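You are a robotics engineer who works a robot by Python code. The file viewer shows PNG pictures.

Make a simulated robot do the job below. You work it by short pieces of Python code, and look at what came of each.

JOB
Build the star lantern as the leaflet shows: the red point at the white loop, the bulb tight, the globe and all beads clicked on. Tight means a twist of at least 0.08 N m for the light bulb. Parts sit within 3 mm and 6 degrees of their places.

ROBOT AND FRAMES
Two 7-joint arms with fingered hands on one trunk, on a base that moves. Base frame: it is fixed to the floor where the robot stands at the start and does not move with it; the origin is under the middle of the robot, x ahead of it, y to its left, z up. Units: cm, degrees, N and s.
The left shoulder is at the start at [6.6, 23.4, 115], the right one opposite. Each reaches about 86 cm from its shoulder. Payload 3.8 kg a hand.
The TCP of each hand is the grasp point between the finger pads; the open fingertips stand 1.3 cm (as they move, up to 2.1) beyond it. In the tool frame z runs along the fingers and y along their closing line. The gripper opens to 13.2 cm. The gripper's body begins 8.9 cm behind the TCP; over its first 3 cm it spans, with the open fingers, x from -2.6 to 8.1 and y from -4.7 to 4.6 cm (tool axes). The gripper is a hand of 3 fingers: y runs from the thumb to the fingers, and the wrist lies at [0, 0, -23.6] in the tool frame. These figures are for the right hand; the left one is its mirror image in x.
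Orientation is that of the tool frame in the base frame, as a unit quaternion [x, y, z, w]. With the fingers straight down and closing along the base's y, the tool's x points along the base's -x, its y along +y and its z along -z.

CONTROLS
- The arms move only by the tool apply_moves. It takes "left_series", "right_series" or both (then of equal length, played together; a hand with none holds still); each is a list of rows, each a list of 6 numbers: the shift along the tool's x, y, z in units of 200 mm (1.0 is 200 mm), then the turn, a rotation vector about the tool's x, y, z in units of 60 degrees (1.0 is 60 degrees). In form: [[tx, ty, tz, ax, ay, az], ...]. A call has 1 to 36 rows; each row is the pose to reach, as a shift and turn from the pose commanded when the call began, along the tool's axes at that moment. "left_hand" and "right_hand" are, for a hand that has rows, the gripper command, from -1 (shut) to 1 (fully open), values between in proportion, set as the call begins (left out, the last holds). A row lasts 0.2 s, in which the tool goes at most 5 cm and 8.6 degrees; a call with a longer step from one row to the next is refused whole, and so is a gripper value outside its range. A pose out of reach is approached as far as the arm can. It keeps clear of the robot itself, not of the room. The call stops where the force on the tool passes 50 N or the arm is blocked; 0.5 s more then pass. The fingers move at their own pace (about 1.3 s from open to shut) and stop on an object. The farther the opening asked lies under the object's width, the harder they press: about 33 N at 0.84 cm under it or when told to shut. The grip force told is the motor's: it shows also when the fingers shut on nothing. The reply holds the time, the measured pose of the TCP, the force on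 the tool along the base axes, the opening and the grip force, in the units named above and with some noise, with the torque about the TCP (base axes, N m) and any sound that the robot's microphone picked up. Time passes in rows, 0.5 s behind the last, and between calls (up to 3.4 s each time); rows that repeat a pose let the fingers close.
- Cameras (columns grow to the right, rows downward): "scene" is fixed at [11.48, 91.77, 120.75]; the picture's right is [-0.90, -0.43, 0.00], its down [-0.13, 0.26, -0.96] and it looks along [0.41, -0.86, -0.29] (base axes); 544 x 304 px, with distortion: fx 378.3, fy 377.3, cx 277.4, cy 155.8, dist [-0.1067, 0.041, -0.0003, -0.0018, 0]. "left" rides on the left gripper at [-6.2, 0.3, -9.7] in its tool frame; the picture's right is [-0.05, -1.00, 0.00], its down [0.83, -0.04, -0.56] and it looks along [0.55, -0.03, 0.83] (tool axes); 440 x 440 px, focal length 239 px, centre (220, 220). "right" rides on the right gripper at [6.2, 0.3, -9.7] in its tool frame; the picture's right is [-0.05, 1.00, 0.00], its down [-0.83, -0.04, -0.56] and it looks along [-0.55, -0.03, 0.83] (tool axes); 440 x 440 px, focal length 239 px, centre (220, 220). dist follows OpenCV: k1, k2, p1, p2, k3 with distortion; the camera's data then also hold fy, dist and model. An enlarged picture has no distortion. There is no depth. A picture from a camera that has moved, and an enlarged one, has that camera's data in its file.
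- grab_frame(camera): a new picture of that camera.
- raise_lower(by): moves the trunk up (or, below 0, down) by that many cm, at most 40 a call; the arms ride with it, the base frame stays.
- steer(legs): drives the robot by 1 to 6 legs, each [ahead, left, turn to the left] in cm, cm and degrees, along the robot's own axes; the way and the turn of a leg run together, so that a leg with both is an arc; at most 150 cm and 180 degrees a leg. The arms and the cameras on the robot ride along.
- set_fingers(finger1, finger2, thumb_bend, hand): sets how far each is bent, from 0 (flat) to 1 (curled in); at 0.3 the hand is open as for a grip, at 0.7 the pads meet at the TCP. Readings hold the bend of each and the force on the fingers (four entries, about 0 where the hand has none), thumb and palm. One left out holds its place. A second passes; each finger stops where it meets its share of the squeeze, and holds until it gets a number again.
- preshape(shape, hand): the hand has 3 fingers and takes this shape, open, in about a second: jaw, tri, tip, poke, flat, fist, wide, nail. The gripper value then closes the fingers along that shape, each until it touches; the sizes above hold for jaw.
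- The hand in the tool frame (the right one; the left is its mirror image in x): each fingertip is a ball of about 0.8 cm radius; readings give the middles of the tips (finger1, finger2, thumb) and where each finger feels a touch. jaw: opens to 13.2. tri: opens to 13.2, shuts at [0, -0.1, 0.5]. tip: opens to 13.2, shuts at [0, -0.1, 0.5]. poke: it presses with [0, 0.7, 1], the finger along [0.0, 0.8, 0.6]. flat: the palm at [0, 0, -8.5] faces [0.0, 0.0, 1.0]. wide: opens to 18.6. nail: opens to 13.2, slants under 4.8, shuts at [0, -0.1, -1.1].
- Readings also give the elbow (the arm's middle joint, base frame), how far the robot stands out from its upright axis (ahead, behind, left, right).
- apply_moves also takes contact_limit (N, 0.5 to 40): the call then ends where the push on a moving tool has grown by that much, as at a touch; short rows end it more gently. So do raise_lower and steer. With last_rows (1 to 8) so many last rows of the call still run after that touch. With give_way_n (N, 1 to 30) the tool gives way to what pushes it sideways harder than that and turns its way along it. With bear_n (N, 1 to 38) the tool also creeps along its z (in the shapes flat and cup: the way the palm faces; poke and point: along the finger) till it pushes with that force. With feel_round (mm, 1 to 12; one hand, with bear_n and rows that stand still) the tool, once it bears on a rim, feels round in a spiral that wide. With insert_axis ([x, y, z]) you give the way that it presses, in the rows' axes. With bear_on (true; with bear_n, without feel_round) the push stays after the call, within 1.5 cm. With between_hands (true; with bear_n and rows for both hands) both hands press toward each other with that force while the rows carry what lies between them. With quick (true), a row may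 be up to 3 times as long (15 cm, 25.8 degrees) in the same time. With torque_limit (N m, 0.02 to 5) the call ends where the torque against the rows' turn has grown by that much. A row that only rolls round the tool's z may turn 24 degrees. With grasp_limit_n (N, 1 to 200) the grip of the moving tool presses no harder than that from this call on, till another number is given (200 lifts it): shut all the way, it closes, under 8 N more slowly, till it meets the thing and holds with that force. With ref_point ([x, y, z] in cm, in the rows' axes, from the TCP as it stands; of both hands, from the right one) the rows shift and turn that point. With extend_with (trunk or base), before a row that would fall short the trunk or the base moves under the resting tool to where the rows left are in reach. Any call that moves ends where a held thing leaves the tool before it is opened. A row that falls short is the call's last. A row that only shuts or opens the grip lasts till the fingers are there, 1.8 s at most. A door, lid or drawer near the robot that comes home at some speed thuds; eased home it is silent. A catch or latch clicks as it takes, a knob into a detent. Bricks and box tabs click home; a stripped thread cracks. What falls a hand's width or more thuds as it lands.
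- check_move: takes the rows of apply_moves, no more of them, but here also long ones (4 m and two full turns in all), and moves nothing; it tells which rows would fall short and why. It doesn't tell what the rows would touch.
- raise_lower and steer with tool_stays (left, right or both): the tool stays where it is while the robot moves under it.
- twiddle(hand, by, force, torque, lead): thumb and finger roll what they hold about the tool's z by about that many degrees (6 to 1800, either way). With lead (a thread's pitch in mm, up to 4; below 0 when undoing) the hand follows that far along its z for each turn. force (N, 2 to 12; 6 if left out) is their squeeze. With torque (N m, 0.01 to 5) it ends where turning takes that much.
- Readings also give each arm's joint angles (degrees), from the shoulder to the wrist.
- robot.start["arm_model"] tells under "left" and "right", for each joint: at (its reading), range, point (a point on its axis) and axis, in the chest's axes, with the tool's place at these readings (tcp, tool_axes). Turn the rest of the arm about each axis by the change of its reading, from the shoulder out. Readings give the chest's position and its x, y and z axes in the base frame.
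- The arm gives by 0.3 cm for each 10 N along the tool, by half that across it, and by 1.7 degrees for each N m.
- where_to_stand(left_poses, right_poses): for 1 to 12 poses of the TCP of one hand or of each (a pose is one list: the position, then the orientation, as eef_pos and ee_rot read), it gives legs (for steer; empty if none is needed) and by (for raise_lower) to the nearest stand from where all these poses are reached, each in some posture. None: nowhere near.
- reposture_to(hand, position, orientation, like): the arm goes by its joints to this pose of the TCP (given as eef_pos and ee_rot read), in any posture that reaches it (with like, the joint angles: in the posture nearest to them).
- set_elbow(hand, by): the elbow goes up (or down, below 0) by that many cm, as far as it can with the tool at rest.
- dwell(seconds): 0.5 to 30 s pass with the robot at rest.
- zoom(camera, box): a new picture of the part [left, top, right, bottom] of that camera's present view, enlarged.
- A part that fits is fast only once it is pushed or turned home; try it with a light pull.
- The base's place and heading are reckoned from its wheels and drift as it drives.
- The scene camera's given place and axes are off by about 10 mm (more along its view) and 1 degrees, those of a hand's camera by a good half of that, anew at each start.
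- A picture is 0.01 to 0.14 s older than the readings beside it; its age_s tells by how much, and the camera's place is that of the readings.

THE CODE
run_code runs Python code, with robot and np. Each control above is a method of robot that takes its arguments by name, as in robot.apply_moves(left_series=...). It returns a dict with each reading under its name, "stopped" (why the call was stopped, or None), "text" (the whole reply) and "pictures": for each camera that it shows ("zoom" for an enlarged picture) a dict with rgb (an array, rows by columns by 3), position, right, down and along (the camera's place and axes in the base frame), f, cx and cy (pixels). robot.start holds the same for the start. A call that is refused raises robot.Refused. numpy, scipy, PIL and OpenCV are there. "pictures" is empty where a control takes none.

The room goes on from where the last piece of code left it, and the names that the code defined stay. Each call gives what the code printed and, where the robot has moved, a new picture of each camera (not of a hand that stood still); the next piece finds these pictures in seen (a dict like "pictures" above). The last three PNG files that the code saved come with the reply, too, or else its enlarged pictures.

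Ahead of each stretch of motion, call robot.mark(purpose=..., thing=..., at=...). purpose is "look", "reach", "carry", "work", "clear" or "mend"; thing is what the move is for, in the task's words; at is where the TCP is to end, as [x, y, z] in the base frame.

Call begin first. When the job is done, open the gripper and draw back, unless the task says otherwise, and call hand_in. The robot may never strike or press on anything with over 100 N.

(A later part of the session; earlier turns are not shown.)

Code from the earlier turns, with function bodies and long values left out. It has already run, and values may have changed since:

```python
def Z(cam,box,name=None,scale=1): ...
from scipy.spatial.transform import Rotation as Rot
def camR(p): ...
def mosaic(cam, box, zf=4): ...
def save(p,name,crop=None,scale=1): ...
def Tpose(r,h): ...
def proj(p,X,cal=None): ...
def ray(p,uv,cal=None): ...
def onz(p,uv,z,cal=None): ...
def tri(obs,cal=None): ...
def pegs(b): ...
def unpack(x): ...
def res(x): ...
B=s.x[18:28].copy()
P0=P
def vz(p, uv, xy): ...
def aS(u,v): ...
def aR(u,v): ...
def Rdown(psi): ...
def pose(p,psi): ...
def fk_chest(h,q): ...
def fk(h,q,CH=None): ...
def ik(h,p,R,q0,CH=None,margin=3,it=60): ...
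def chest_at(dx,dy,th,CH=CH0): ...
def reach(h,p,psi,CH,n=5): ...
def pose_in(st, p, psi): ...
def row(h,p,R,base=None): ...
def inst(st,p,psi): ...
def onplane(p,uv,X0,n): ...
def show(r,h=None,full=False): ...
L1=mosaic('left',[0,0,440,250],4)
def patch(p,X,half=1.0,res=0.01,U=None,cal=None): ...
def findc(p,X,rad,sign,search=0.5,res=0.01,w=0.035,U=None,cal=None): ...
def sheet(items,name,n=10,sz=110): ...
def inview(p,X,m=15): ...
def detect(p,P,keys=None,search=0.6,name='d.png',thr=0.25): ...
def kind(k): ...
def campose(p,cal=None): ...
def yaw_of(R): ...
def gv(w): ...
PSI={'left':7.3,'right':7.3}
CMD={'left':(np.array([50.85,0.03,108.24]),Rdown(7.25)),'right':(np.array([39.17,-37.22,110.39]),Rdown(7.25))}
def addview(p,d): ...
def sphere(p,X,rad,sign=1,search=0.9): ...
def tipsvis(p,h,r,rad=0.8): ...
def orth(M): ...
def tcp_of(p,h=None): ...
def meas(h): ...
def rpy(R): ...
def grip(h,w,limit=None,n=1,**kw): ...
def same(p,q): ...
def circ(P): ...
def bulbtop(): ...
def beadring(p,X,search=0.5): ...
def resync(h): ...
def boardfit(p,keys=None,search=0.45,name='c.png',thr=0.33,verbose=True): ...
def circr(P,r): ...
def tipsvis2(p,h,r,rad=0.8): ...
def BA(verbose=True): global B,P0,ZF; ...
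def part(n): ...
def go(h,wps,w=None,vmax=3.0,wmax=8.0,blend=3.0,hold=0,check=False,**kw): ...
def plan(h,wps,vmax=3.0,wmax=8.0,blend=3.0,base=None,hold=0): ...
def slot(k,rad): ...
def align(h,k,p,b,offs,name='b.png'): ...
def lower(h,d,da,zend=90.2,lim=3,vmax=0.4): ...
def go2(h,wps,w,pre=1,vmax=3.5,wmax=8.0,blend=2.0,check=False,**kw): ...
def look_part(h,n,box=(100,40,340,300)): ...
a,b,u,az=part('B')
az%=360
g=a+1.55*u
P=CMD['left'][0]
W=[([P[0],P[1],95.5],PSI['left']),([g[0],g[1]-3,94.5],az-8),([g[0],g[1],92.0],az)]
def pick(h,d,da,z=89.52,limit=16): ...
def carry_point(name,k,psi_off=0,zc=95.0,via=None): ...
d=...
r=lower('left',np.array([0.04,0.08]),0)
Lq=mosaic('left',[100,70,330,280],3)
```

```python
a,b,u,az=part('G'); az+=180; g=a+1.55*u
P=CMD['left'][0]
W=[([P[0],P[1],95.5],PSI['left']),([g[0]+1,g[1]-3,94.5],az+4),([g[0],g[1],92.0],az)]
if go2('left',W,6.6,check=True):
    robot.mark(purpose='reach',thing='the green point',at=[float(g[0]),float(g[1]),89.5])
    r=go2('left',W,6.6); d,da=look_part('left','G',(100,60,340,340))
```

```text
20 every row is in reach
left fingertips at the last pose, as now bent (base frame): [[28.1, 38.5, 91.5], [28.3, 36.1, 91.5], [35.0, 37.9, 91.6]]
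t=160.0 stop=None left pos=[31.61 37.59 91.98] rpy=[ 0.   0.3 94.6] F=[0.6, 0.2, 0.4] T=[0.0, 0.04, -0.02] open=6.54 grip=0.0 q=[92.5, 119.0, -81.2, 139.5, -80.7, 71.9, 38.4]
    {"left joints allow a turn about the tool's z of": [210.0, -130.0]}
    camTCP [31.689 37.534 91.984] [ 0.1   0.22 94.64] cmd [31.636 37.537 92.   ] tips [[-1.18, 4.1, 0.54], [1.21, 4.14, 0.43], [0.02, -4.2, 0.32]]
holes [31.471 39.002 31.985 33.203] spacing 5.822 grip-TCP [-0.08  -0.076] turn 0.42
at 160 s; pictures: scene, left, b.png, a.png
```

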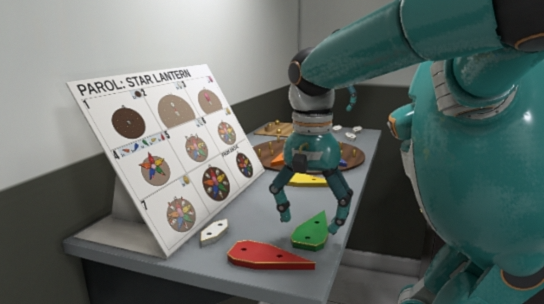

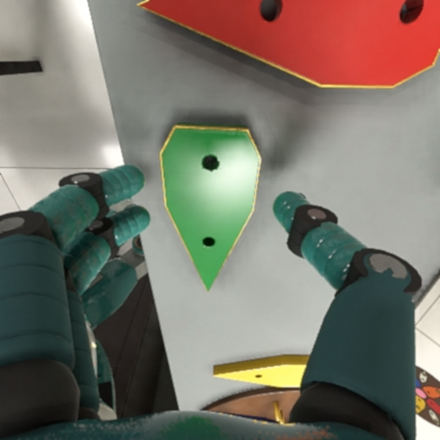

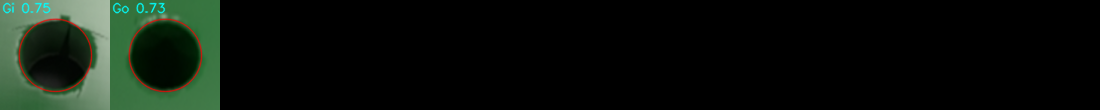

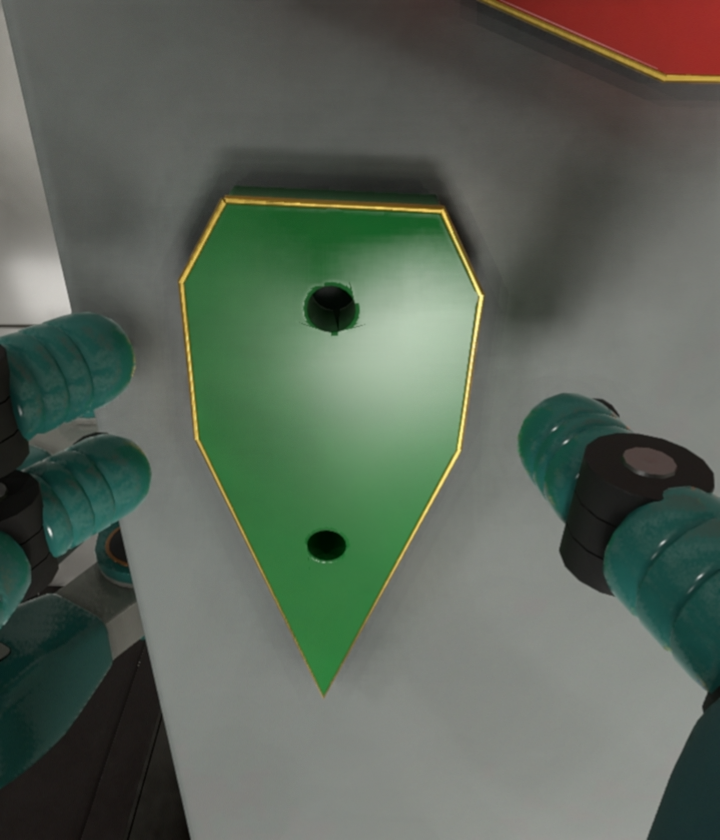

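```python
OUT_PT=np.array([(-1.93,-1.95),(-0.4,-2.85),(3.0,-2.85),(11.4,0),(3.0,2.85),(-0.4,2.85),(-1.93,1.95),(-1.93,0)])-[1.55,0]
OUT_RAY=np.array([(-4.2,0),(-1.8,-1.55),(1.8,-1.55),(4.2,0),(1.8,1.55),(-1.8,1.55)])
def hand_spheres(h,w):
    y=w/2+0.83; S=[]
    for x,sg in ((1.2,1),(-1.2,1),(0,-1)):
        ym=0.72*y+2.3; yk=0.42*y+4.2
        for t in (0,.5,1): S.append((x,sg*(y+(ym-y)*t),0.5-2.1*t,0.85+0.15*t))
        for t in (.5,1): S.append((x,sg*(ym+(yk-ym)*t),-1.6-3.0*t,1.1))
        for t in (.33,.66,1): S.append((x,sg*(yk+(2.8-yk)*t),-4.6-4.0*t,1.1))
    cx=1 if h=='right' else -1
    for x in (0,2,4,6.5): 
        for yy in ((-2.5,0,2.5) if x<3 else (0,)): S.append((cx*x,yy,-10.6,2.0))
    return np.array(S)
def clearance(h,W,w,outline=None,sgn=1,**k):
    rows,end,ps=plan(h,W,**k); P0_,R0_=CMD[h]; rr=np.vstack([np.zeros(6),rows]); S=hand_spheres(h,w)
    if outline is not None:
        o=np.vstack([outline+(np.roll(outline,-1,0)-outline)*t for t in (0,.25,.5,.75)])
        S=np.vstack([S,np.c_[sgn*o[:,0],o[:,1],np.full(len(o),1.4),np.zeros(len(o))]])
    mg=[];mw=[];ml=[]
    for s in np.linspace(0,len(rr)-1,4*len(rr)):
        x=np.array([np.interp(s,np.arange(len(rr)),rr[:,j]) for j in range(6)]); P=P0_+R0_@x[:3]*20; R=R0_@Rot.from_rotvec(np.radians(x[3:]*60)).as_matrix()
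        X=P+S[:,:3]@R.T; dr=np.linalg.norm(X[:,:2]-B[:2],axis=1)-2.62; dz=X[:,2]-96.7
        mg.append((np.where(dz>0,np.hypot(np.maximum(dr,0),dz),dr)-S[:,3]).min())
        mw.append((79.1-0.119*(X[:,1]+27)-X[:,0]-S[:,3]).min())
        dl=((53.45-0.112*(X[:,1]-12.4)-X[:,0])*0.866+(X[:,2]-88.8)*0.5); dy=np.maximum(12.2+0.1*(X[:,0]-53.5)-X[:,1],0)
        ml.append((np.hypot(np.maximum(dl,0),dy)-S[:,3]).min())
    print('globe',np.round(mg[::4],1),'min',round(min(mg),2),'wall',round(min(mw),1),'leaflet',round(min(ml),2))
    return min(mg),min(mw),min(ml)
def carry_point(name,k,psi,via,sgn,zc=95.0):
    xy,sa=slot(k,5.21+1.55); P=CMD['left'][0]
    W=[([P[0],P[1],zc],PSI['left'])]+via+[([xy[0],xy[1],93.3],psi)]
    c=go('left',W,vmax=3.5,blend=3,check=True); cl=clearance('left',W,5.1,OUT_PT,sgn,vmax=3.5,blend=3)
    if 'every row' not in c['text'] or min(cl)<0.45: return None,None
    robot.mark(purpose='carry',thing=name,at=[float(xy[0]),float(xy[1]),90.45])
    r=go('left',W,vmax=3.5,blend=3)
    p=mosaic('left',[0,0,440,400],3); save(p,'a.png',scale=0.7)
    b,_=boardfit(p,thr=0.28); return align('left',k,p,b,(-1.55,4.27))
r=pick('left',d,da,z=89.48)
if r and 4.8<r['left_opening']<5.6: d,da=carry_point('the green point',6,B[2]+36,[([39.5,-8.0,94.2],50)],1)
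```

```text
t=161.5 stop=None left pos=[31.47 37.33 89.55] rpy=[ 0.1  0.2 95.3] F=[0.5, 0.3, -0.7] T=[0.0, 0.0, -0.01] open=6.54 grip=0.1 q=[89.3, 117.3, -83.2, 140.0, -85.0, 68.1, 40.9]
    {"left joints allow a turn about the tool's z of": [210.0, -130.0]}
    camTCP [31.495 37.382 89.594] [ 0.06  0.22 95.19] cmd [31.555 37.461 89.48 ] mean None tips [[-1.18, 4.1, 0.54], [1.21, 4.14, 0.43], [0.02, -4.2, 0.32]] [0.0, 0.0, 0.1, 0.1, 0.1, 0.1]
t=162.8 stop=None left pos=[31.48 37.34 89.57] rpy=[ 0.1  0.2 95.3] F=[-0.1, 1.1, -0.6] T=[0.03, 0.03, -0.02] open=5.06 grip=15.8 q=[89.3, 117.3, -83.2, 140.1, -85.0, 68.1, 40.9]
    {"left joints allow a turn about the tool's z of": [210.0, -130.0]}
    camTCP [31.492 37.388 89.611] [ 0.02  0.19 95.2 ] tips [[-1.27, 3.36, 0.53], [1.13, 3.4, 0.5], [-0.01, -3.39, 0.43]] [7.6, 7.7, 0.0, 0.0, 15.3, 0.1]
[[-1.24, 2.86, 0.55], [1.1, 2.79, 0.56], [0.01, -2.77, 0.43]]
22 left hand would fall short: row 12, 13, 14, 15, 16, 17, 18, 19, 20, 21, 22 (row 12: joint 2 at its end (1 is at the shoulder); short by 3.1 cm and 3.0 degrees; another posture of the arm reaches the last pose; with extend_with the robot looks for a place from which the rows are in reach)
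left fingertips at the last pose, as now bent (base frame): [[43.5, -8.4, 92.8], [41.8, -10.0, 92.8], [47.2, -14.2, 92.9]]
globe [36.4 36.4 36.4 36.  35.1 33.4 31.1 28.5 25.9 23.4 21.1 19.1 15.8 12.5  9.3  6.5  4.4  3.3  3.3  2.8  1.5  1.   0.8] min 0.66 wall 24.9 leaflet 12.55
at 163 s; pictures: scene, left
```

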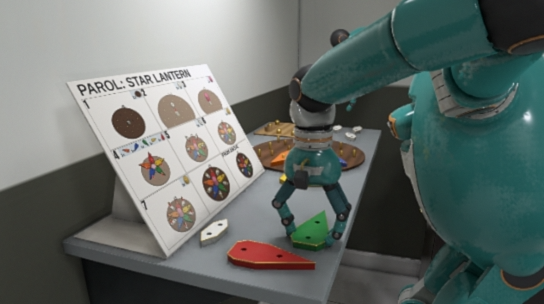

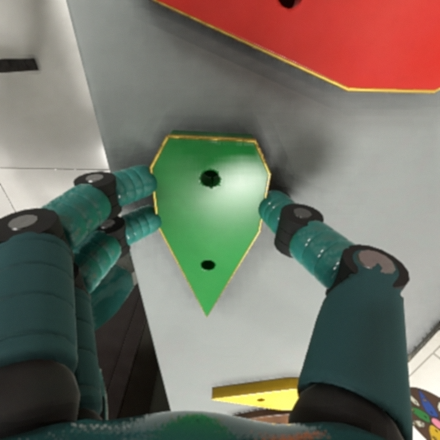

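```python
xy,sa=slot(6,6.76); P=CMD['left'][0]; ps=PSI['left']
opts={'A':[([P[0],P[1],93.5],ps),([40,20,94.5],80),([39.5,-8.0,94.2],50)],
'B':[([P[0],P[1],92.5],ps),([41,30,94.0],85),([39.5,-8.0,94.2],50)],
'C':[([P[0],P[1],93.5],ps),([39.5,-8.0,94.2],50)],
'D':[([P[0],P[1],94],ps),([43,25,96],75),([40,-8.0,95],50)],
'E':[([P[0],P[1],97],ps),([38,20,99],75),([40,-8.0,96],50)]}
for k,W in opts.items():
    print(k); c=go('left',W+[([xy[0],xy[1],93.3],B[2]+36)],vmax=3.5,blend=3,check=True)
```

```text
A
22 every row is in reach
left fingertips at the last pose, as now bent (base frame): [[43.5, -8.4, 92.8], [41.8, -10.0, 92.8], [47.2, -14.2, 92.9]]
B
23 every row is in reach
left fingertips at the last pose, as now bent (base frame): [[43.5, -8.4, 92.8], [41.8, -10.0, 92.8], [47.2, -14.2, 92.9]]
C
21 left hand would fall short: row 11, 12, 13, 14, 15, 16, 17, 18, 19, 20, 21 (row 11: joint 2 at its end (1 is at the shoulder); short by 2.7 cm and 3.0 degrees; another posture of the arm reaches the last pose; with extend_with the robot looks for a place from which the rows are in reach)
left fingertips at the last pose, as now bent (base frame): [[43.5, -8.4, 92.8], [41.8, -10.0, 92.8], [47.2, -14.2, 92.9]]
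D
24 every row is in reach
left fingertips at the last pose, as now bent (base frame): [[43.5, -8.4, 92.8], [41.8, -10.0, 92.8], [47.2, -14.2, 92.9]]
E
23 every row is in reach
left fingertips at the last pose, as now bent (base frame): [[43.5, -8.4, 92.8], [41.8, -10.0, 92.8], [47.2, -14.2, 92.9]]
at 163 s; pictures: scene
```

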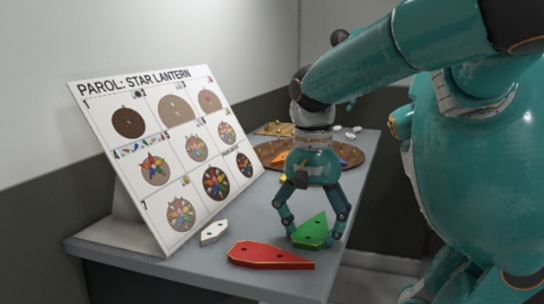

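```python
d,da=carry_point('the green point',6,B[2]+36,[([41,22,95],78),([39.8,-8.0,94.2],50)],1,zc=94.0)
```

```text
23 every row is in reach
left fingertips at the last pose, as now bent (base frame): [[43.5, -8.4, 92.8], [41.8, -10.0, 92.8], [47.2, -14.2, 92.9]]
globe [36.4 36.4 36.3 35.8 34.5 32.5 29.8 26.9 23.9 21.2 18.9 16.7 14.8 13.1  9.9  6.8  4.2  2.5  2.3  2.9  2.4  1.4  0.9  0.8] min 0.66 wall 24.9 leaflet 9.19
t=167.8 stop=None left pos=[ 45.01 -11.8   93.3 ] rpy=[-0.1 -0.3 42.7] F=[0.3, 0.2, -0.3] T=[0.0, 0.03, 0.01] open=5.07 grip=16.2 q=[116.2, 18.2, -75.9, 92.8, -84.4, 87.8, 44.6]
    {"left joints allow a turn about the tool's z of": [210.0, -130.0]}
    camTCP [ 44.99  -11.852  93.332] [-0.1  -0.27 42.77] cmd [ 45.074 -11.736  93.3  ] mean None tips [[-1.27, 3.36, 0.53], [1.13, 3.4, 0.5], [-0.01, -3.39, 0.43]] [7.5, 7.5, 0.0, 0.0, 15.1, 0.0]
board [ 0.135 -0.009  0.069  0.004] n 3 ['4i', '8i', '8o'] rms 0.006
hole z 93.06 92.96 err inner [0.202 0.065] outer [0.169 0.06 ] -> shift [0.188 0.059] turn -0.19
at 168 s; pictures: scene, left, a.png, c.png, b.png
```

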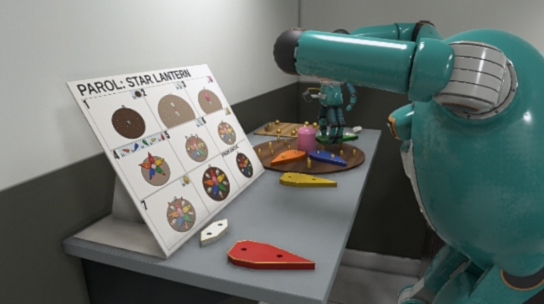

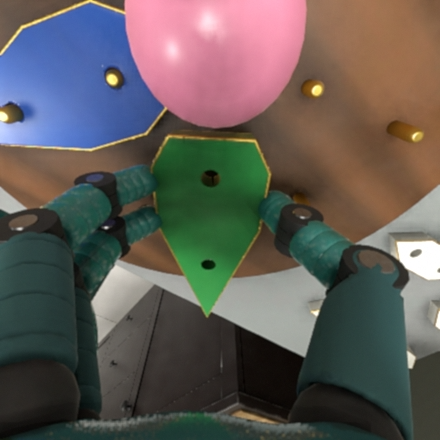

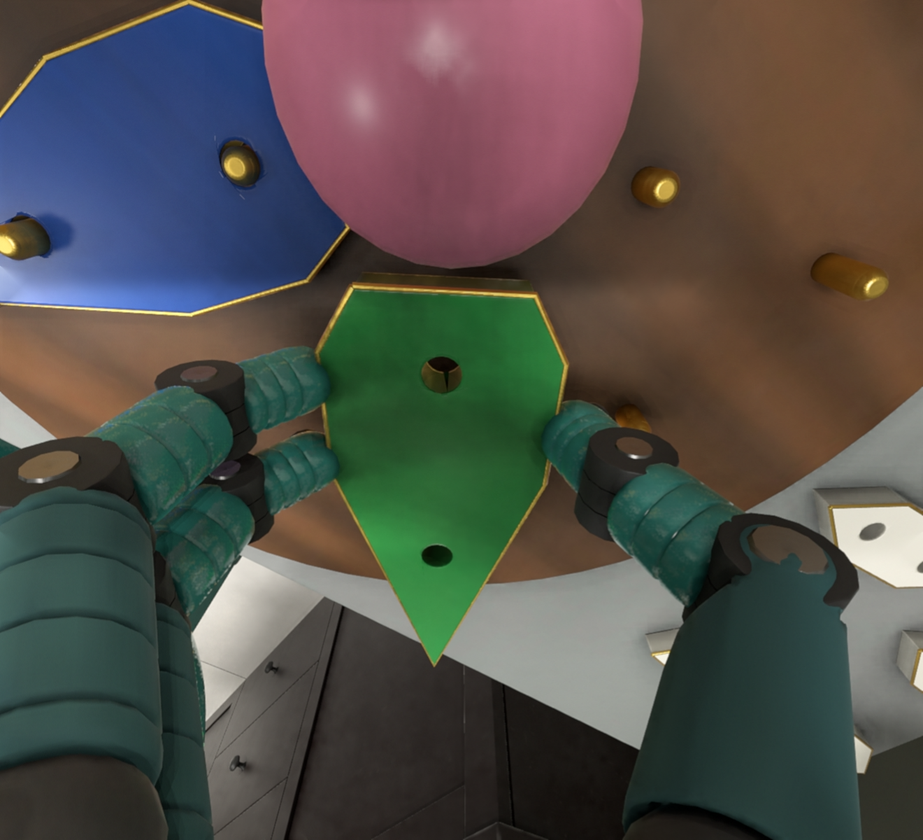

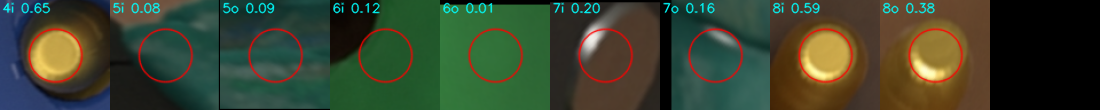

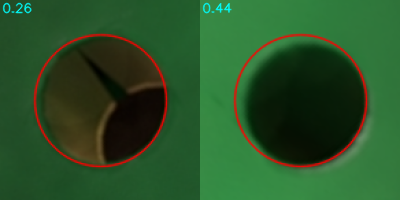

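```python
def align(h,k,p,b,offs,name='b.png'):
    P,R=tcp_of(p); az=np.radians(b[2]+36*k); u=np.array([np.cos(az),np.sin(az),0])
    z=P[2]-0.27; uvs=[];it=[]
    for o in offs:
        X=P+o*u; X[2]=z; uv,sc,Xn,vis=findc(p,X,0.46,-1,0.45,w=0.025); uvs.append(uv); it.append((f'{sc:.2f}',vis))
    sheet(it,name,2,200)
    Q=pegs(b); pi,po=Q[f'{k}i'],Q[f'{k}o']; sp=np.linalg.norm((po-pi)[:2])
    H=onz(p,uvs,z); s0=np.linalg.norm(H[1]-H[0]); C,_=campose(p); z2=C[2]-(C[2]-z)*sp/s0
    zz=(z+z2)/2; H=onz(p,uvs,zz)
    da=np.degrees(np.arctan2(*(po-pi)[[1,0]])-np.arctan2(*(H[1]-H[0])[[1,0]])); da=(da+180)%360-180
    Rz=Rot.from_euler('z',da,degrees=True).as_matrix()
    Pn=(pi+po)/2+Rz@(P-H.mean(0)); d=(Pn-P)[:2]
    print('hole z',z.round(2),z2.round(2),'err inner',(pi-H[0])[:2],'outer',(po-H[1])[:2],'-> shift',d,'turn',da.round(2))
    return d,da
def kind(k):
    if k=='sock': return 0.72,-1
    if k[0].isdigit(): return 0.235,1
    return 0.465,-1
r=lower('left',np.array([0.16,0.05]),-0.2)
Lq=mosaic('left',[100,90,330,330],3); save(Lq,'a.png')
```

```text
t=170.2 stop=stopped in row 9 (left hand): the force on the tool changed by as much as was asked; the commanded pose now lies on the row's line, as far along as the tool got left pos=[ 45.13 -11.76  90.36] rpy=[-0.  -0.4 42.3] F=[0.4, -0.5, 0.9] T=[-0.01, 0.03, 0.03] open=5.07 grip=15.7 q=[113.8, 17.4, -78.1, 92.6, -86.9, 85.8, 44.0]
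    {"left joints allow a turn about the tool's z of": [210.0, -130.0], 'stopped in row 9 (left hand)': "the force on the tool changed by as much as was asked; the commanded pose now lies on the row's line, as far along as the tool got"}
    camTCP [ 45.209 -11.808  90.491] [-0.01 -0.36 42.23] cmd [ 45.234 -11.686  90.424] mean None tips [[-1.27, 3.36, 0.53], [1.13, 3.4, 0.5], [-0.01, -3.39, 0.43]] [7.6, 8.0, 0.1, 0.0, 15.6, 0.1]
at 170 s; pictures: scene, left, a.png
```

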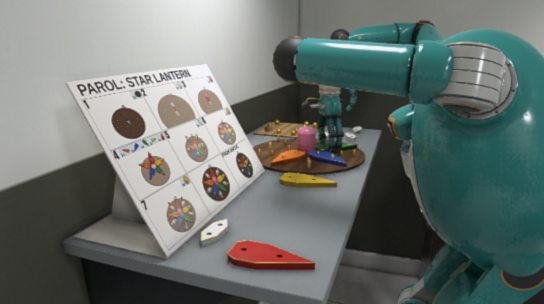

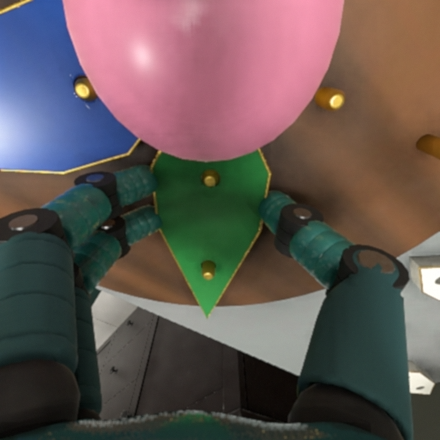

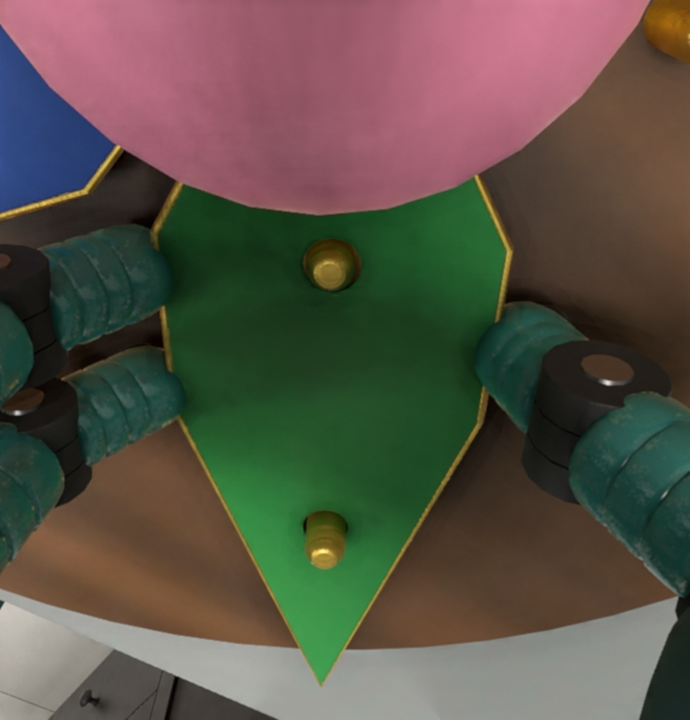

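```python
print('board rim',circ(onz(L1,[(527,440),(1690,290),(1020,983),(600,740),(1600,640),(640,70)],89.07)))
a,b,u,az=part('Y'); az+=180; g=a+1.55*u+[0,0.05,0]
P=CMD['left'][0]
W=[([P[0],P[1],95.5],PSI['left']),([41.5,-6,96],30),([g[0]-0.5,g[1]-3,95],az+3),([g[0],g[1],92.0],az)]
cl=clearance('left',W,6.2,vmax=3.5,blend=2)
if go2('left',W,6.2,check=True) and min(cl)>1:
    robot.mark(purpose='reach',thing='the yellow point',at=[float(g[0]),float(g[1]),89.5])
    r=go2('left',W,6.2); d,da=look_part('left','Y',(100,60,400,340))
```

```text
board rim (array([50.037, -7.041]), np.float64(16.76995006187545))
globe [ 2.3  3.2  3.2  3.3  3.6  3.1  2.9  2.6  2.3  3.   4.8  7.   9.  10.4 11.3 12. ] min 2.28 wall 21.4 leaflet 7.03
16 every row is in reach
left fingertips at the last pose, as now bent (base frame): [[45.0, 17.4, 91.6], [42.6, 17.1, 91.6], [44.6, 10.5, 91.7]]
t=174.4 stop=None left pos=[44.26 13.84 92.21] rpy=[-0.1  0.   6.9] F=[-1.2, 0.3, 0.2] T=[0.02, 0.04, 0.01] open=6.16 grip=0.0 q=[99.3, 61.9, -70.4, 124.1, -86.3, 88.2, -6.1]
    {"left joints allow a turn about the tool's z of": [160.0, -180.0]}
    camTCP [44.349 13.882 92.287] [-0.07  0.06  6.9 ] cmd [44.285 13.848 92.   ] tips [[-1.19, 3.93, 0.47], [1.26, 3.92, 0.57], [0.01, -4.02, 0.45]]
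holes [45.945 13.991 40.125 13.295] spacing 5.861 grip-TCP [ 0.056 -0.075] turn -0.09
at 174 s; pictures: scene, left, b.png, a.png
```

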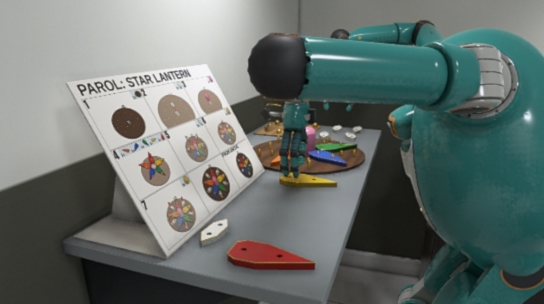

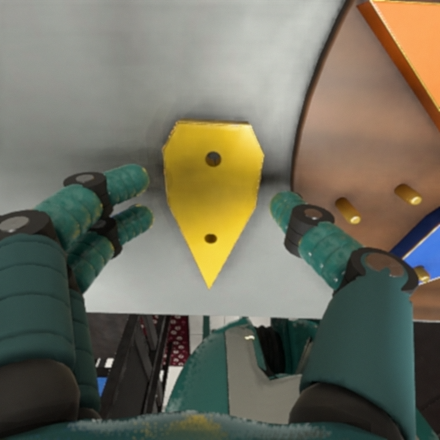

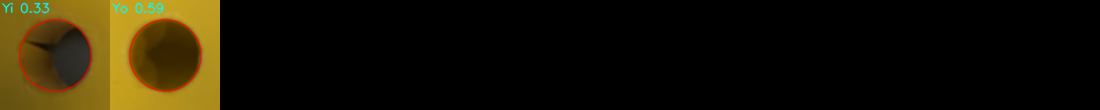

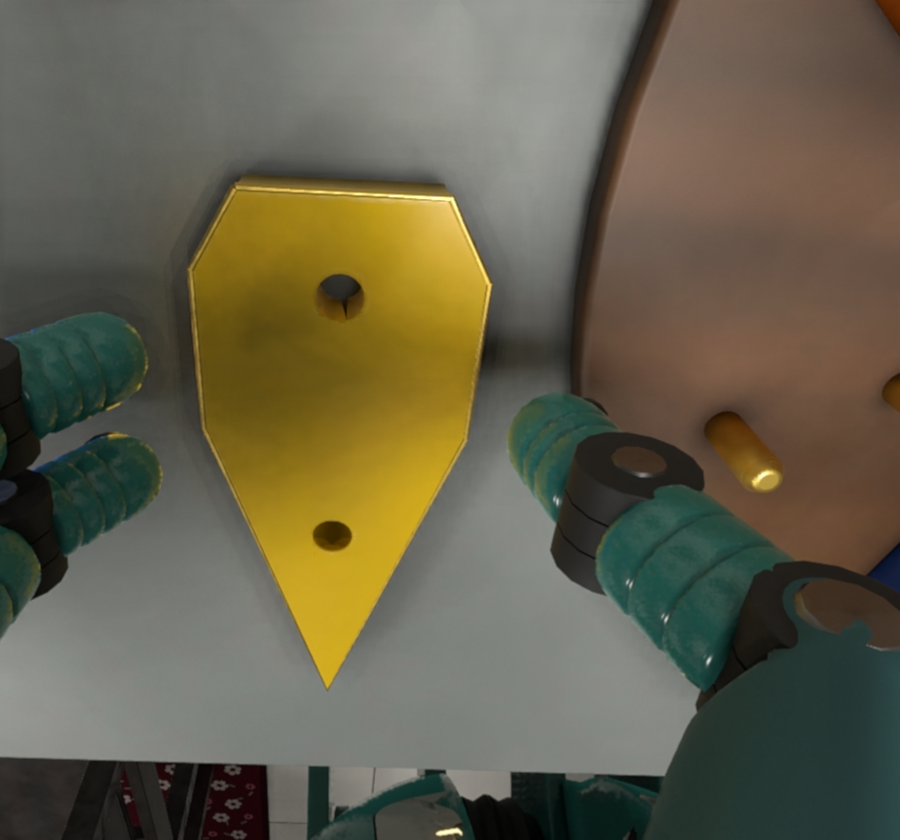

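```python
r=pick('left',np.array([0.03,0.0]),0,z=89.42)
xy,sa=slot(8,6.76+1.8)
if r and 4.8<r['left_opening']<5.6: d,da=carry_point('the yellow point',8,B[2]+108,[([47.5,2,99.7],45),([xy[0],xy[1],99.7],B[2]+108)],1,zc=97.0)
```

```text
t=176.1 stop=None left pos=[44.26 13.79 89.58] rpy=[-0.1  0.   6.9] F=[-0.4, -0.2, -0.2] T=[-0.02, 0.0, -0.02] open=6.16 grip=0.0 q=[96.7, 60.8, -72.1, 124.1, -90.0, 86.5, -5.8]
    {"left joints allow a turn about the tool's z of": [160.0, -170.0]}
    camTCP [44.338 13.812 89.626] [-0.    0.05  6.82] cmd [44.315 13.848 89.42 ] mean None tips [[-1.19, 3.93, 0.47], [1.26, 3.92, 0.57], [0.01, -4.02, 0.45]] [0.1, 0.0, 0.1, 0.0, 0.0, 0.0]
t=177.2 stop=None left pos=[44.22 13.84 89.58] rpy=[0.  0.  6.9] F=[-0.1, 0.3, 0.9] T=[0.01, 0.02, 0.0] open=5.11 grip=16.3 q=[96.6, 61.0, -72.1, 124.2, -90.0, 86.5, -5.8]
    {"left joints allow a turn about the tool's z of": [160.0, -170.0]}
    camTCP [44.311 13.878 89.601] [0.05 0.1  6.93] tips [[-1.25, 3.38, 0.47], [1.23, 3.33, 0.47], [-0.03, -3.41, 0.4]] [7.0, 6.8, 0.0, 0.0, 13.7, 0.0]
[[-1.16, 2.79, 0.55], [1.11, 2.79, 0.45], [-0.02, -2.81, 0.42]]
23 every row is in reach
left fingertips at the last pose, as now bent (base frame): [[49.1, -13.6, 92.9], [50.1, -15.8, 92.9], [55.8, -11.9, 93.0]]
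globe [12.5 12.5 12.5 12.7 12.5 11.6 10.1  8.2  6.4  5.   3.2  1.7  1.6  1.6  1.6  1.6  1.6  1.6  1.5  1.6  1.7  1.5  1.1  0.8] min 0.66 wall 17.7 leaflet 4.34
t=182.2 stop=None left pos=[ 52.87 -13.19  93.43] rpy=[ -0.2  -0.1 114.5] F=[0.8, 0.1, -0.8] T=[-0.01, 0.01, -0.05] open=5.12 grip=15.9 q=[119.7, 13.0, -80.6, 70.6, -80.2, 85.7, 99.5]
    {"left joints allow a turn about the tool's z of": [270.0, -70.0]}
    camTCP [ 52.916 -13.385  93.53 ] [ -0.22  -0.11 114.45] cmd [ 52.867 -13.291  93.3  ] mean None tips [[-1.25, 3.38, 0.47], [1.23, 3.33, 0.47], [-0.03, -3.41, 0.4]] [7.4, 7.3, 0.0, 0.0, 14.8, 0.1]
board [ 0.039 -0.001 -0.011  0.083] n 3 ['0i', '0o', '6i'] rms 0.002
hole z 93.26 93.19 err inner [0.034 0.017] outer [0.051 0.004] -> shift [0.041 0.01 ] turn 0.1
at 182 s; pictures: scene, left, a.png, c.png, b.png
```

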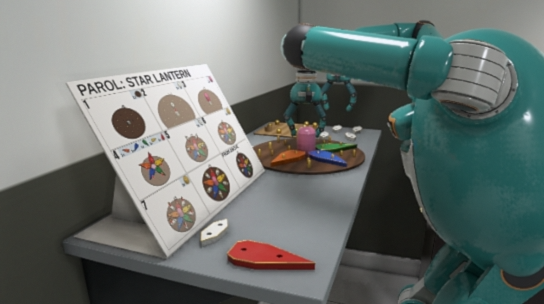

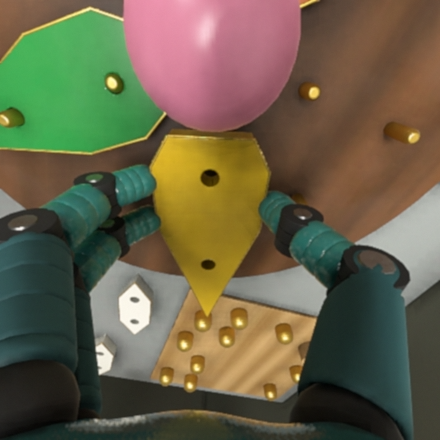

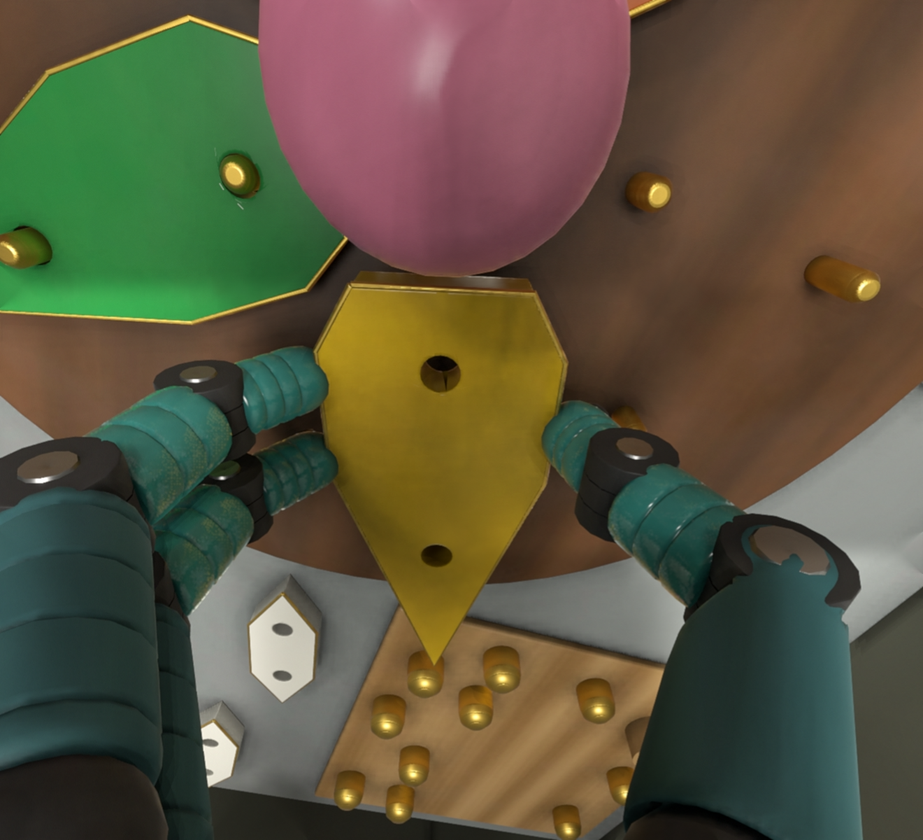

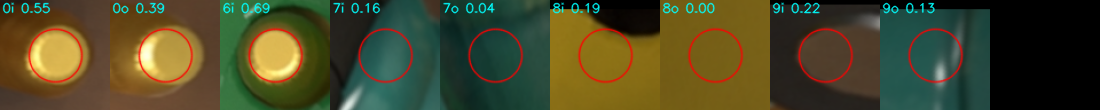

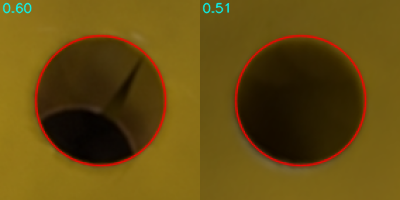

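```python
r=lower('left',d,0)
Lq=mosaic('left',[100,90,330,330],3); save(Lq,'c.png')
if CMD['left'][0][2]<90.6:
    a,b,u,az=part('R'); az%=360; g=a+1.55*u
    P=CMD['left'][0]
    W=[([P[0],P[1],99.5],PSI['left']),([49.5,0,99.5],128),([g[0]+1,g[1]-3,95],az-3),([g[0],g[1],92.0],az)]
    cl=clearance('left',W,6.2,vmax=4,blend=2.5)
    if go2('left',W,6.2,vmax=4,blend=2.5,check=True) and min(cl)>1:
        robot.mark(purpose='reach',thing='the red point',at=[float(g[0]),float(g[1]),89.5])
        r=go2('left',W,6.2,vmax=4,blend=2.5); d,da=look_part('left','R')
```

```text
t=184.8 stop=stopped in row 9 (left hand): the force on the tool changed by as much as was asked; the commanded pose now lies on the row's line, as far along as the tool got left pos=[ 52.74 -13.36  90.44] rpy=[ -0.1  -0.1 114.5] F=[0.6, -0.2, 1.8] T=[-0.04, 0.0, 0.02] open=5.11 grip=15.9 q=[117.3, 11.9, -82.2, 70.5, -82.0, 83.4, 99.7]
    {"left joints allow a turn about the tool's z of": [270.0, -70.0], 'stopped in row 9 (left hand)': "the force on the tool changed by as much as was asked; the commanded pose now lies on the row's line, as far along as the tool got"}
    camTCP [ 52.73  -13.44   90.491] [ -0.07  -0.09 114.41] cmd [ 52.907 -13.281  90.462] mean None tips [[-1.25, 3.38, 0.47], [1.2, 3.26, 0.52], [-0.03, -3.41, 0.4]] [7.5, 7.6, 0.0, 0.1, 15.7, 0.0]
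globe [ 2.4  3.3  3.3  3.3  3.3  3.1  2.5  1.7  1.5  1.4  2.7  5.5  8.7 11.8 15.1 18.3 21.7 25.1 28.6 32.1 35.6 38.7 41.3 43.2 44.4 45.1] min 1.45 wall 17.9 leaflet 6.93
26 every row is in reach
left fingertips at the last pose, as now bent (base frame): [[36.7, 43.1, 91.6], [39.1, 43.4, 91.6], [37.2, 49.9, 91.7]]
t=191.0 stop=None left pos=[37.47 46.56 92.07] rpy=[  -0.1    0.1 -173.8] F=[-0.6, 0.1, 0.1] T=[-0.01, 0.01, 0.0] open=6.16 grip=0.2 q=[90.9, 114.2, -82.1, 117.6, -77.6, 73.5, 112.1]
    {"left joints allow a turn about the tool's z of": [280.0, -60.0]}
    camTCP [37.451 46.458 92.068] [  -0.05    0.17 -173.83] cmd [37.52  46.549 92.   ] tips [[-1.18, 3.91, 0.48], [1.18, 3.91, 0.56], [0.09, -3.98, 0.4]]
holes [38.81  46.504 33.029 45.847] spacing 5.818 grip-TCP [-0.181 -0.129] turn 0.31
at 191 s; pictures: scene, left, c.png, b.png, a.png
```

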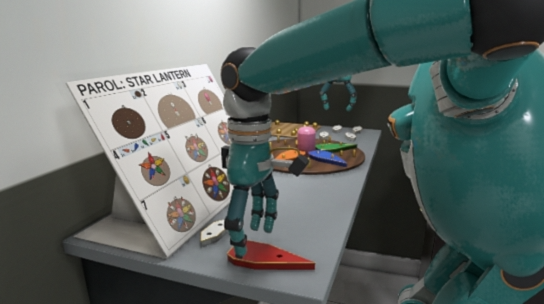

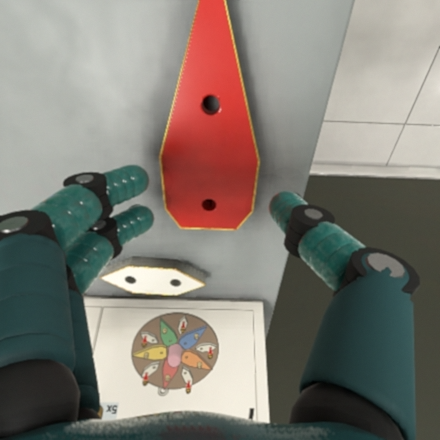

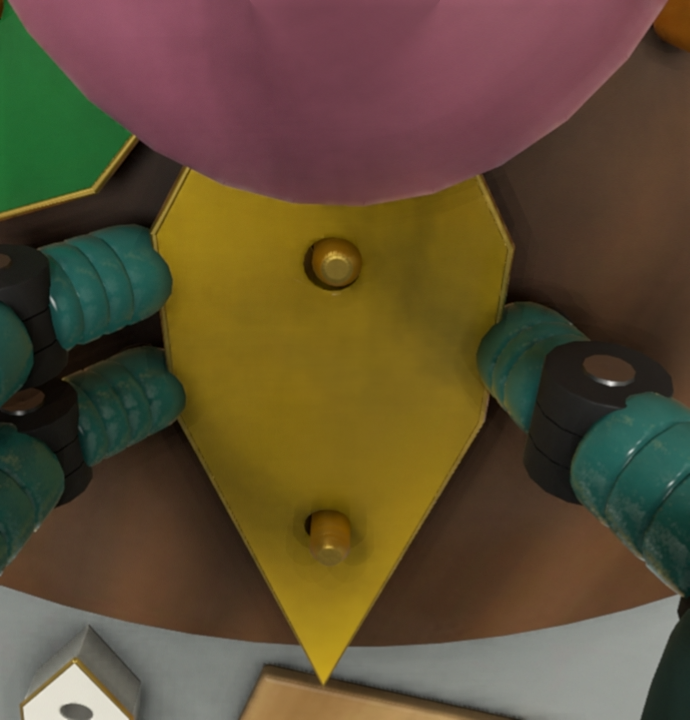

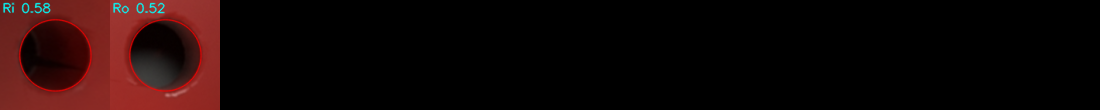

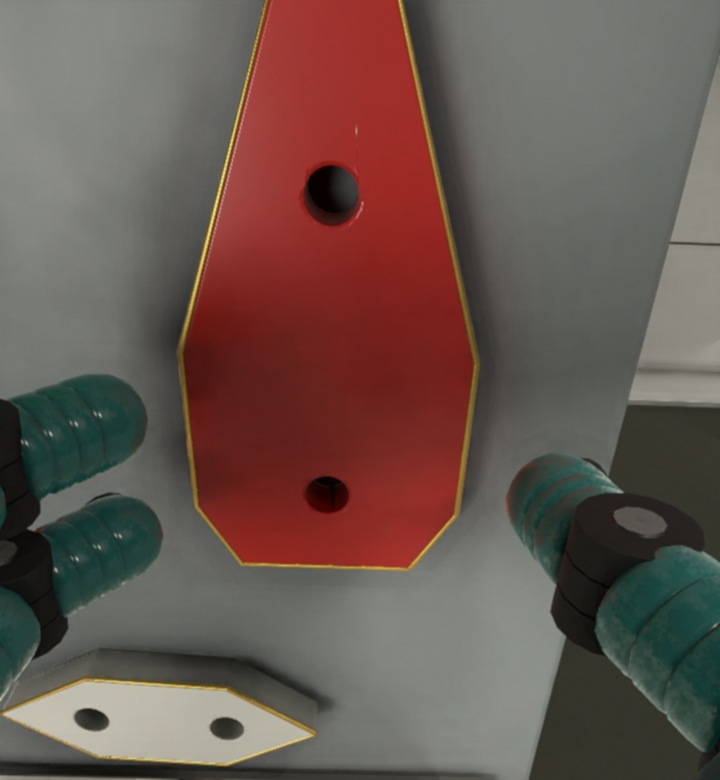

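```python
Lq=mosaic('left',[100,240,230,320],4); dq=detect(Lq,P0,keys=['Ea','Eb'],name=None,search=0.6); print(onz(Lq,[dq['Ea'],dq['Eb']],ZF),P0['Ea'],P0['Eb'])
r=pick('left',d,da,z=89.45)
xy,sa=slot(0,6.76+1.8)
if r and 4.8<r['left_opening']<5.6: d,da=carry_point('the red point',0,B[2],[([48,10,98.5],95),([56,-1.5,98.5],45),([xy[0],xy[1]+0.3,96],B[2]+5)],-1,zc=95.0)
```

```text
[[46.741 41.15  89.26 ]
 [46.53  44.762 89.26 ]] [46.971 41.38  89.26 ] [46.76  45.002 89.26 ]
t=192.7 stop=None left pos=[37.41 46.4  89.43] rpy=[   0.     0.1 -173.3] F=[0.3, 0.2, -0.5] T=[-0.01, 0.01, 0.0] open=6.16 grip=0.0 q=[88.3, 113.0, -83.7, 118.2, -79.8, 69.4, 113.7]
    {"left joints allow a turn about the tool's z of": [280.0, -50.0]}
    camTCP [37.263 46.378 89.617] [  -0.04    0.06 -173.23] cmd [37.338 46.419 89.45 ] mean None tips [[-1.18, 3.91, 0.48], [1.18, 3.91, 0.56], [0.09, -3.98, 0.4]] [0.0, 0.1, 0.0, 0.0, 0.0, 0.0]
t=193.8 stop=None left pos=[37.42 46.41 89.44] rpy=[   0.     0.1 -173.3] F=[0.6, 0.5, -0.1] T=[0.03, 0.02, -0.01] open=5.18 grip=16.2 q=[88.3, 113.0, -83.7, 118.2, -79.8, 69.4, 113.7]
    {"left joints allow a turn about the tool's z of": [280.0, -50.0]}
    camTCP [37.273 46.378 89.633] [  -0.04    0.11 -173.25] tips [[-1.22, 3.37, 0.54], [1.17, 3.43, 0.49], [0.0, -3.41, 0.24]] [6.9, 7.2, 0.0, 0.0, 13.9, 0.1]
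[[-1.2, 2.79, 0.47], [1.24, 2.71, 0.46], [-0.03, -2.76, 0.29]]
29 left hand would fall short: row 29 (row 29: joint 3, 7 at its end (1 is at the shoulder); short by 0.3 cm and 134.0 degrees; another posture of the arm reaches the last pose; with extend_with the robot looks for a place from which the rows are in reach)
left fingertips at the last pose, as now bent (base frame): [[57.4, -2.9, 92.9], [55.1, -3.1, 92.9], [57.0, -9.8, 93.1]]
globe [45.6 45.6 45.6 45.2 44.  42.1 39.4 36.4 33.6 30.9 28.3 25.7 22.9 19.8 16.7 13.8 11.2  8.9  7.   5.4  4.   2.9  2.3  2.   1.9  2.   2.   1.9  1.5 -1.4] min -2.03 wall 8.7 leaflet 1.23
at 194 s; pictures: scene, left, 580_zoom.png, 581_zoom.png
```

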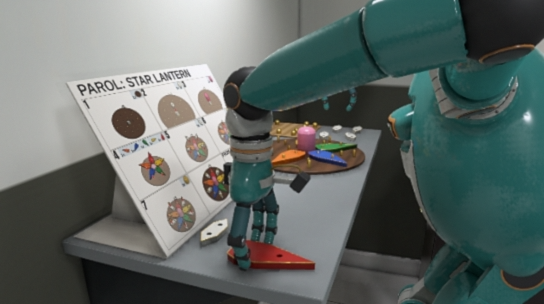

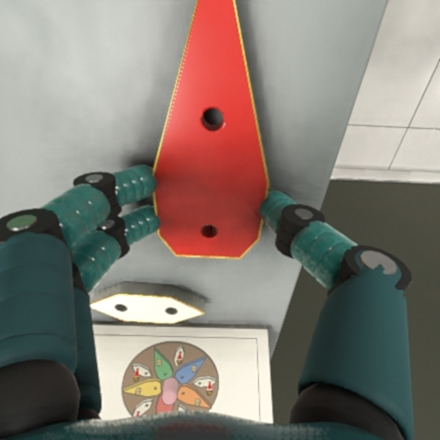

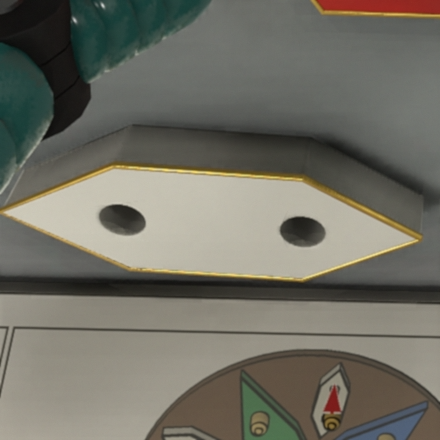

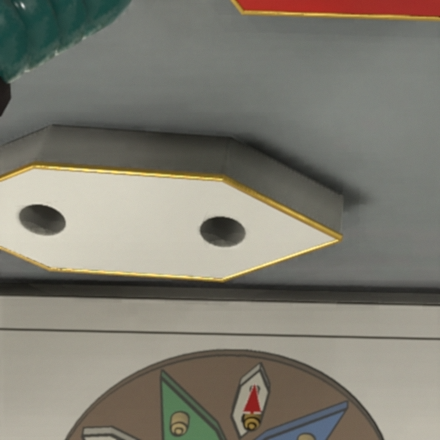

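```python
_plan0=plan
def plan(h,wps,vmax=3.0,wmax=8.0,blend=3.0,base=None,hold=0):
    rows,end,ps=_plan0(h,wps,vmax,wmax,blend,base,hold); prev=np.zeros(3)
    for x in rows:
        v=np.array(x[3:]); n=np.linalg.norm(v)
        if n>1e-6:
            alt=v*(n-6)/n
            if np.linalg.norm(alt-prev)<np.linalg.norm(v-prev): v=alt
        x[3:]=[float(t) for t in v]; prev=v
    return rows,end,ps
d,da=carry_point('the red point',0,B[2],[([46.5,7,99],100),([55,-2.5,99],52),([xy[0],xy[1]+0.3,96.5],B[2]+5)],-1,zc=95.0)
```

```text
30 every row is in reach
left fingertips at the last pose, as now bent (base frame): [[57.4, -2.9, 92.9], [55.1, -3.1, 92.9], [57.0, -9.8, 93.1]]
globe [45.6 45.6 45.6 45.2 44.  42.  39.1 36.  33.  30.1 27.2 24.5 21.5 18.2 15.  11.9  9.2  6.9  5.   3.5  2.3  1.5  1.1  0.9  0.9  1.2  1.6  1.8  1.8  1.4  0.9] min 0.66 wall 8.8 leaflet 3.69
t=200.2 stop=None left pos=[56.66 -6.42 93.42] rpy=[ 0.2 -0.2  6.7] F=[0.8, -0.6, -0.1] T=[0.0, 0.03, 0.0] open=5.15 grip=16.0 q=[114.2, 21.6, -75.5, 73.6, -85.4, 90.1, -14.4]
    {"left joints allow a turn about the tool's z of": [150.0, -190.0]}
    camTCP [56.492 -6.48  93.478] [ 0.29 -0.19  6.7 ] cmd [56.754 -6.359 93.3  ] mean None tips [[-1.22, 3.37, 0.54], [1.17, 3.43, 0.49], [0.0, -3.41, 0.24]] [7.2, 7.5, 0.1, 0.0, 14.6, 0.0]
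board [-0.095 -0.055  0.14   0.006] n 6 ['1i', '1o', '2i', '7i', '9i', '9o'] rms 0.02
hole z 93.21 93.2 err inner [0.158 0.093] outer [0.156 0.131] -> shift [0.158 0.103] turn 0.38
at 200 s; pictures: scene, left, a.png, c.png, b.png
```

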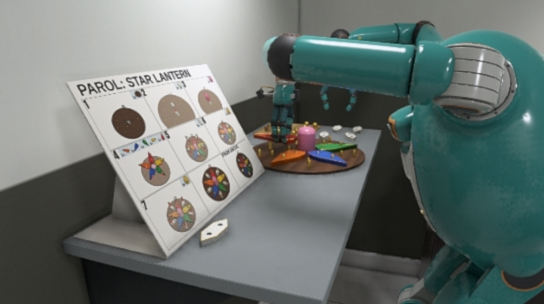

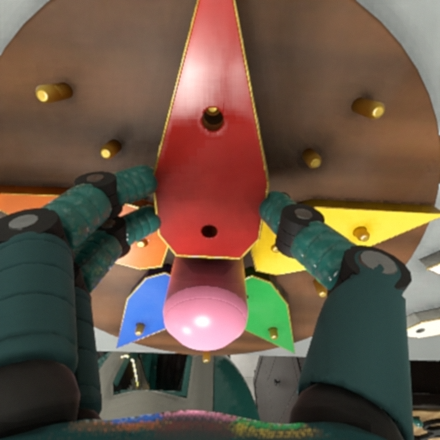

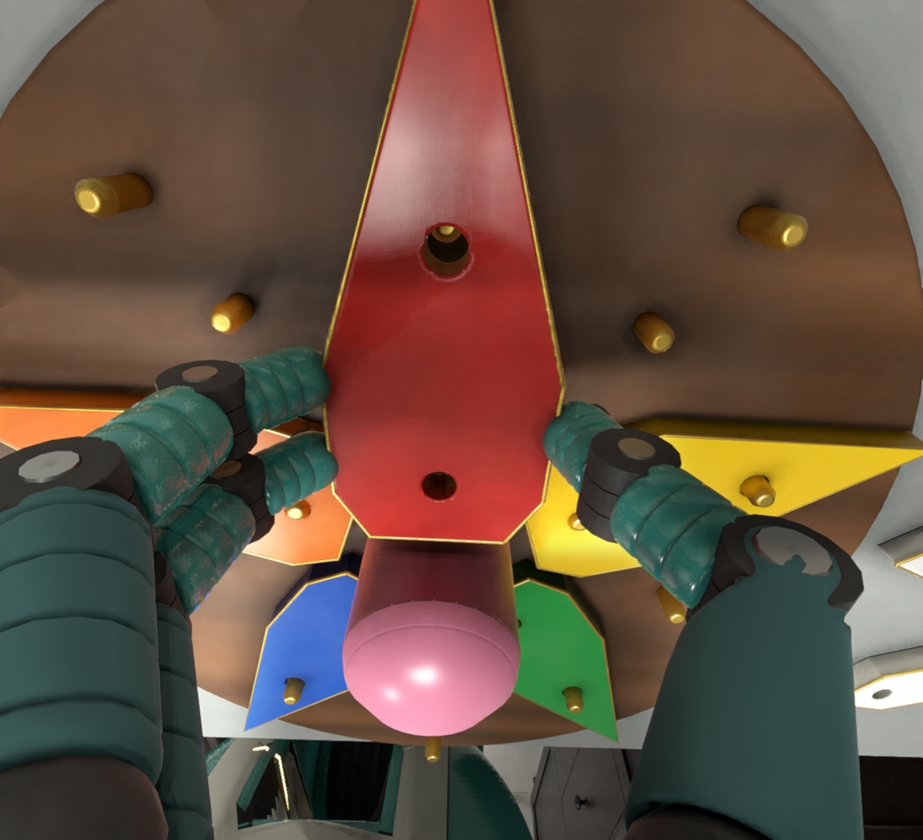

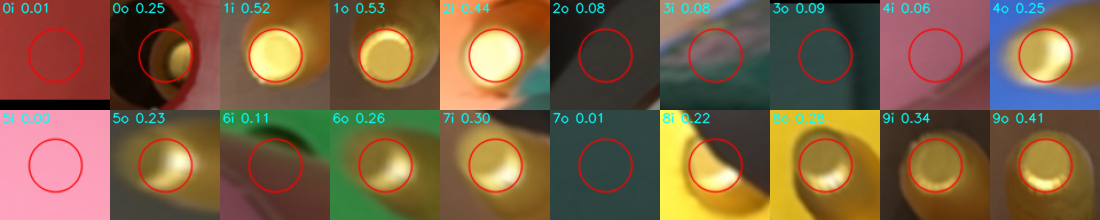

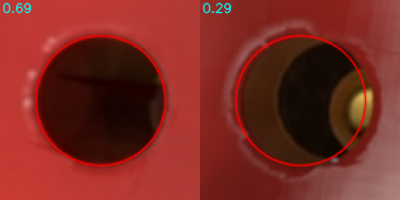

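```python
r=lower('left',np.array([0.16,0.10]),0.2)
Lq=mosaic('left',[100,70,330,280],3); save(Lq,'c.png')
if CMD['left'][0][2]<90.6:
    a,b,u,az=part('Er'); g=(a+b)/2+0.63*u+[-0.1,-0.1,0]; az+=90
    P=CMD['left'][0]
    W=[([P[0],P[1],99],PSI['left']),([45,10,99.5],70),([g[0]-2.5,g[1]-3,96],az-8),([g[0],g[1],92.0],az)]
    cl=clearance('left',W,8.4,vmax=4,blend=2.5)
    print(go2('left',W,6.2,vmax=4,blend=2.5,check=True))
```

```text
t=202.9 stop=stopped in row 9 (left hand): the force on the tool changed by as much as was asked; the commanded pose now lies on the row's line, as far along as the tool got left pos=[56.85 -6.26 90.41] rpy=[ 0.3 -0.2  6.8] F=[1.0, 1.1, 0.8] T=[0.0, -0.03, -0.02] open=5.15 grip=15.9 q=[111.7, 20.8, -77.1, 73.2, -87.4, 87.8, -14.6]
    {"left joints allow a turn about the tool's z of": [150.0, -190.0], 'stopped in row 9 (left hand)': "the force on the tool changed by as much as was asked; the commanded pose now lies on the row's line, as far along as the tool got"}
    camTCP [56.881 -6.365 90.465] [ 0.23 -0.13  6.64] cmd [56.914 -6.259 90.437] mean None tips [[-1.22, 3.37, 0.54], [1.17, 3.43, 0.49], [0.0, -3.41, 0.24]] [7.3, 7.8, 0.1, 0.1, 14.8, 0.0]
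globe [ 3.3  3.7  4.2  4.2  4.2  4.4  3.9  3.2  2.7  3.1  4.2  6.   8.2 10.6 13.2 16.  18.9 21.7 23.  24.4 25.7 27.1 28.5 30.  31.7 33.4 35.2 36.8 38.1 39.3 40.1
 40.7] min 2.71 wall 11.2 leaflet 2.47
32 every row is in reach
left fingertips at the last pose, as now bent (base frame): [[45.7, 40.3, 91.5], [48.1, 40.4, 91.5], [46.6, 47.1, 91.7]]
True
at 203 s; pictures: scene, left, c.png
```

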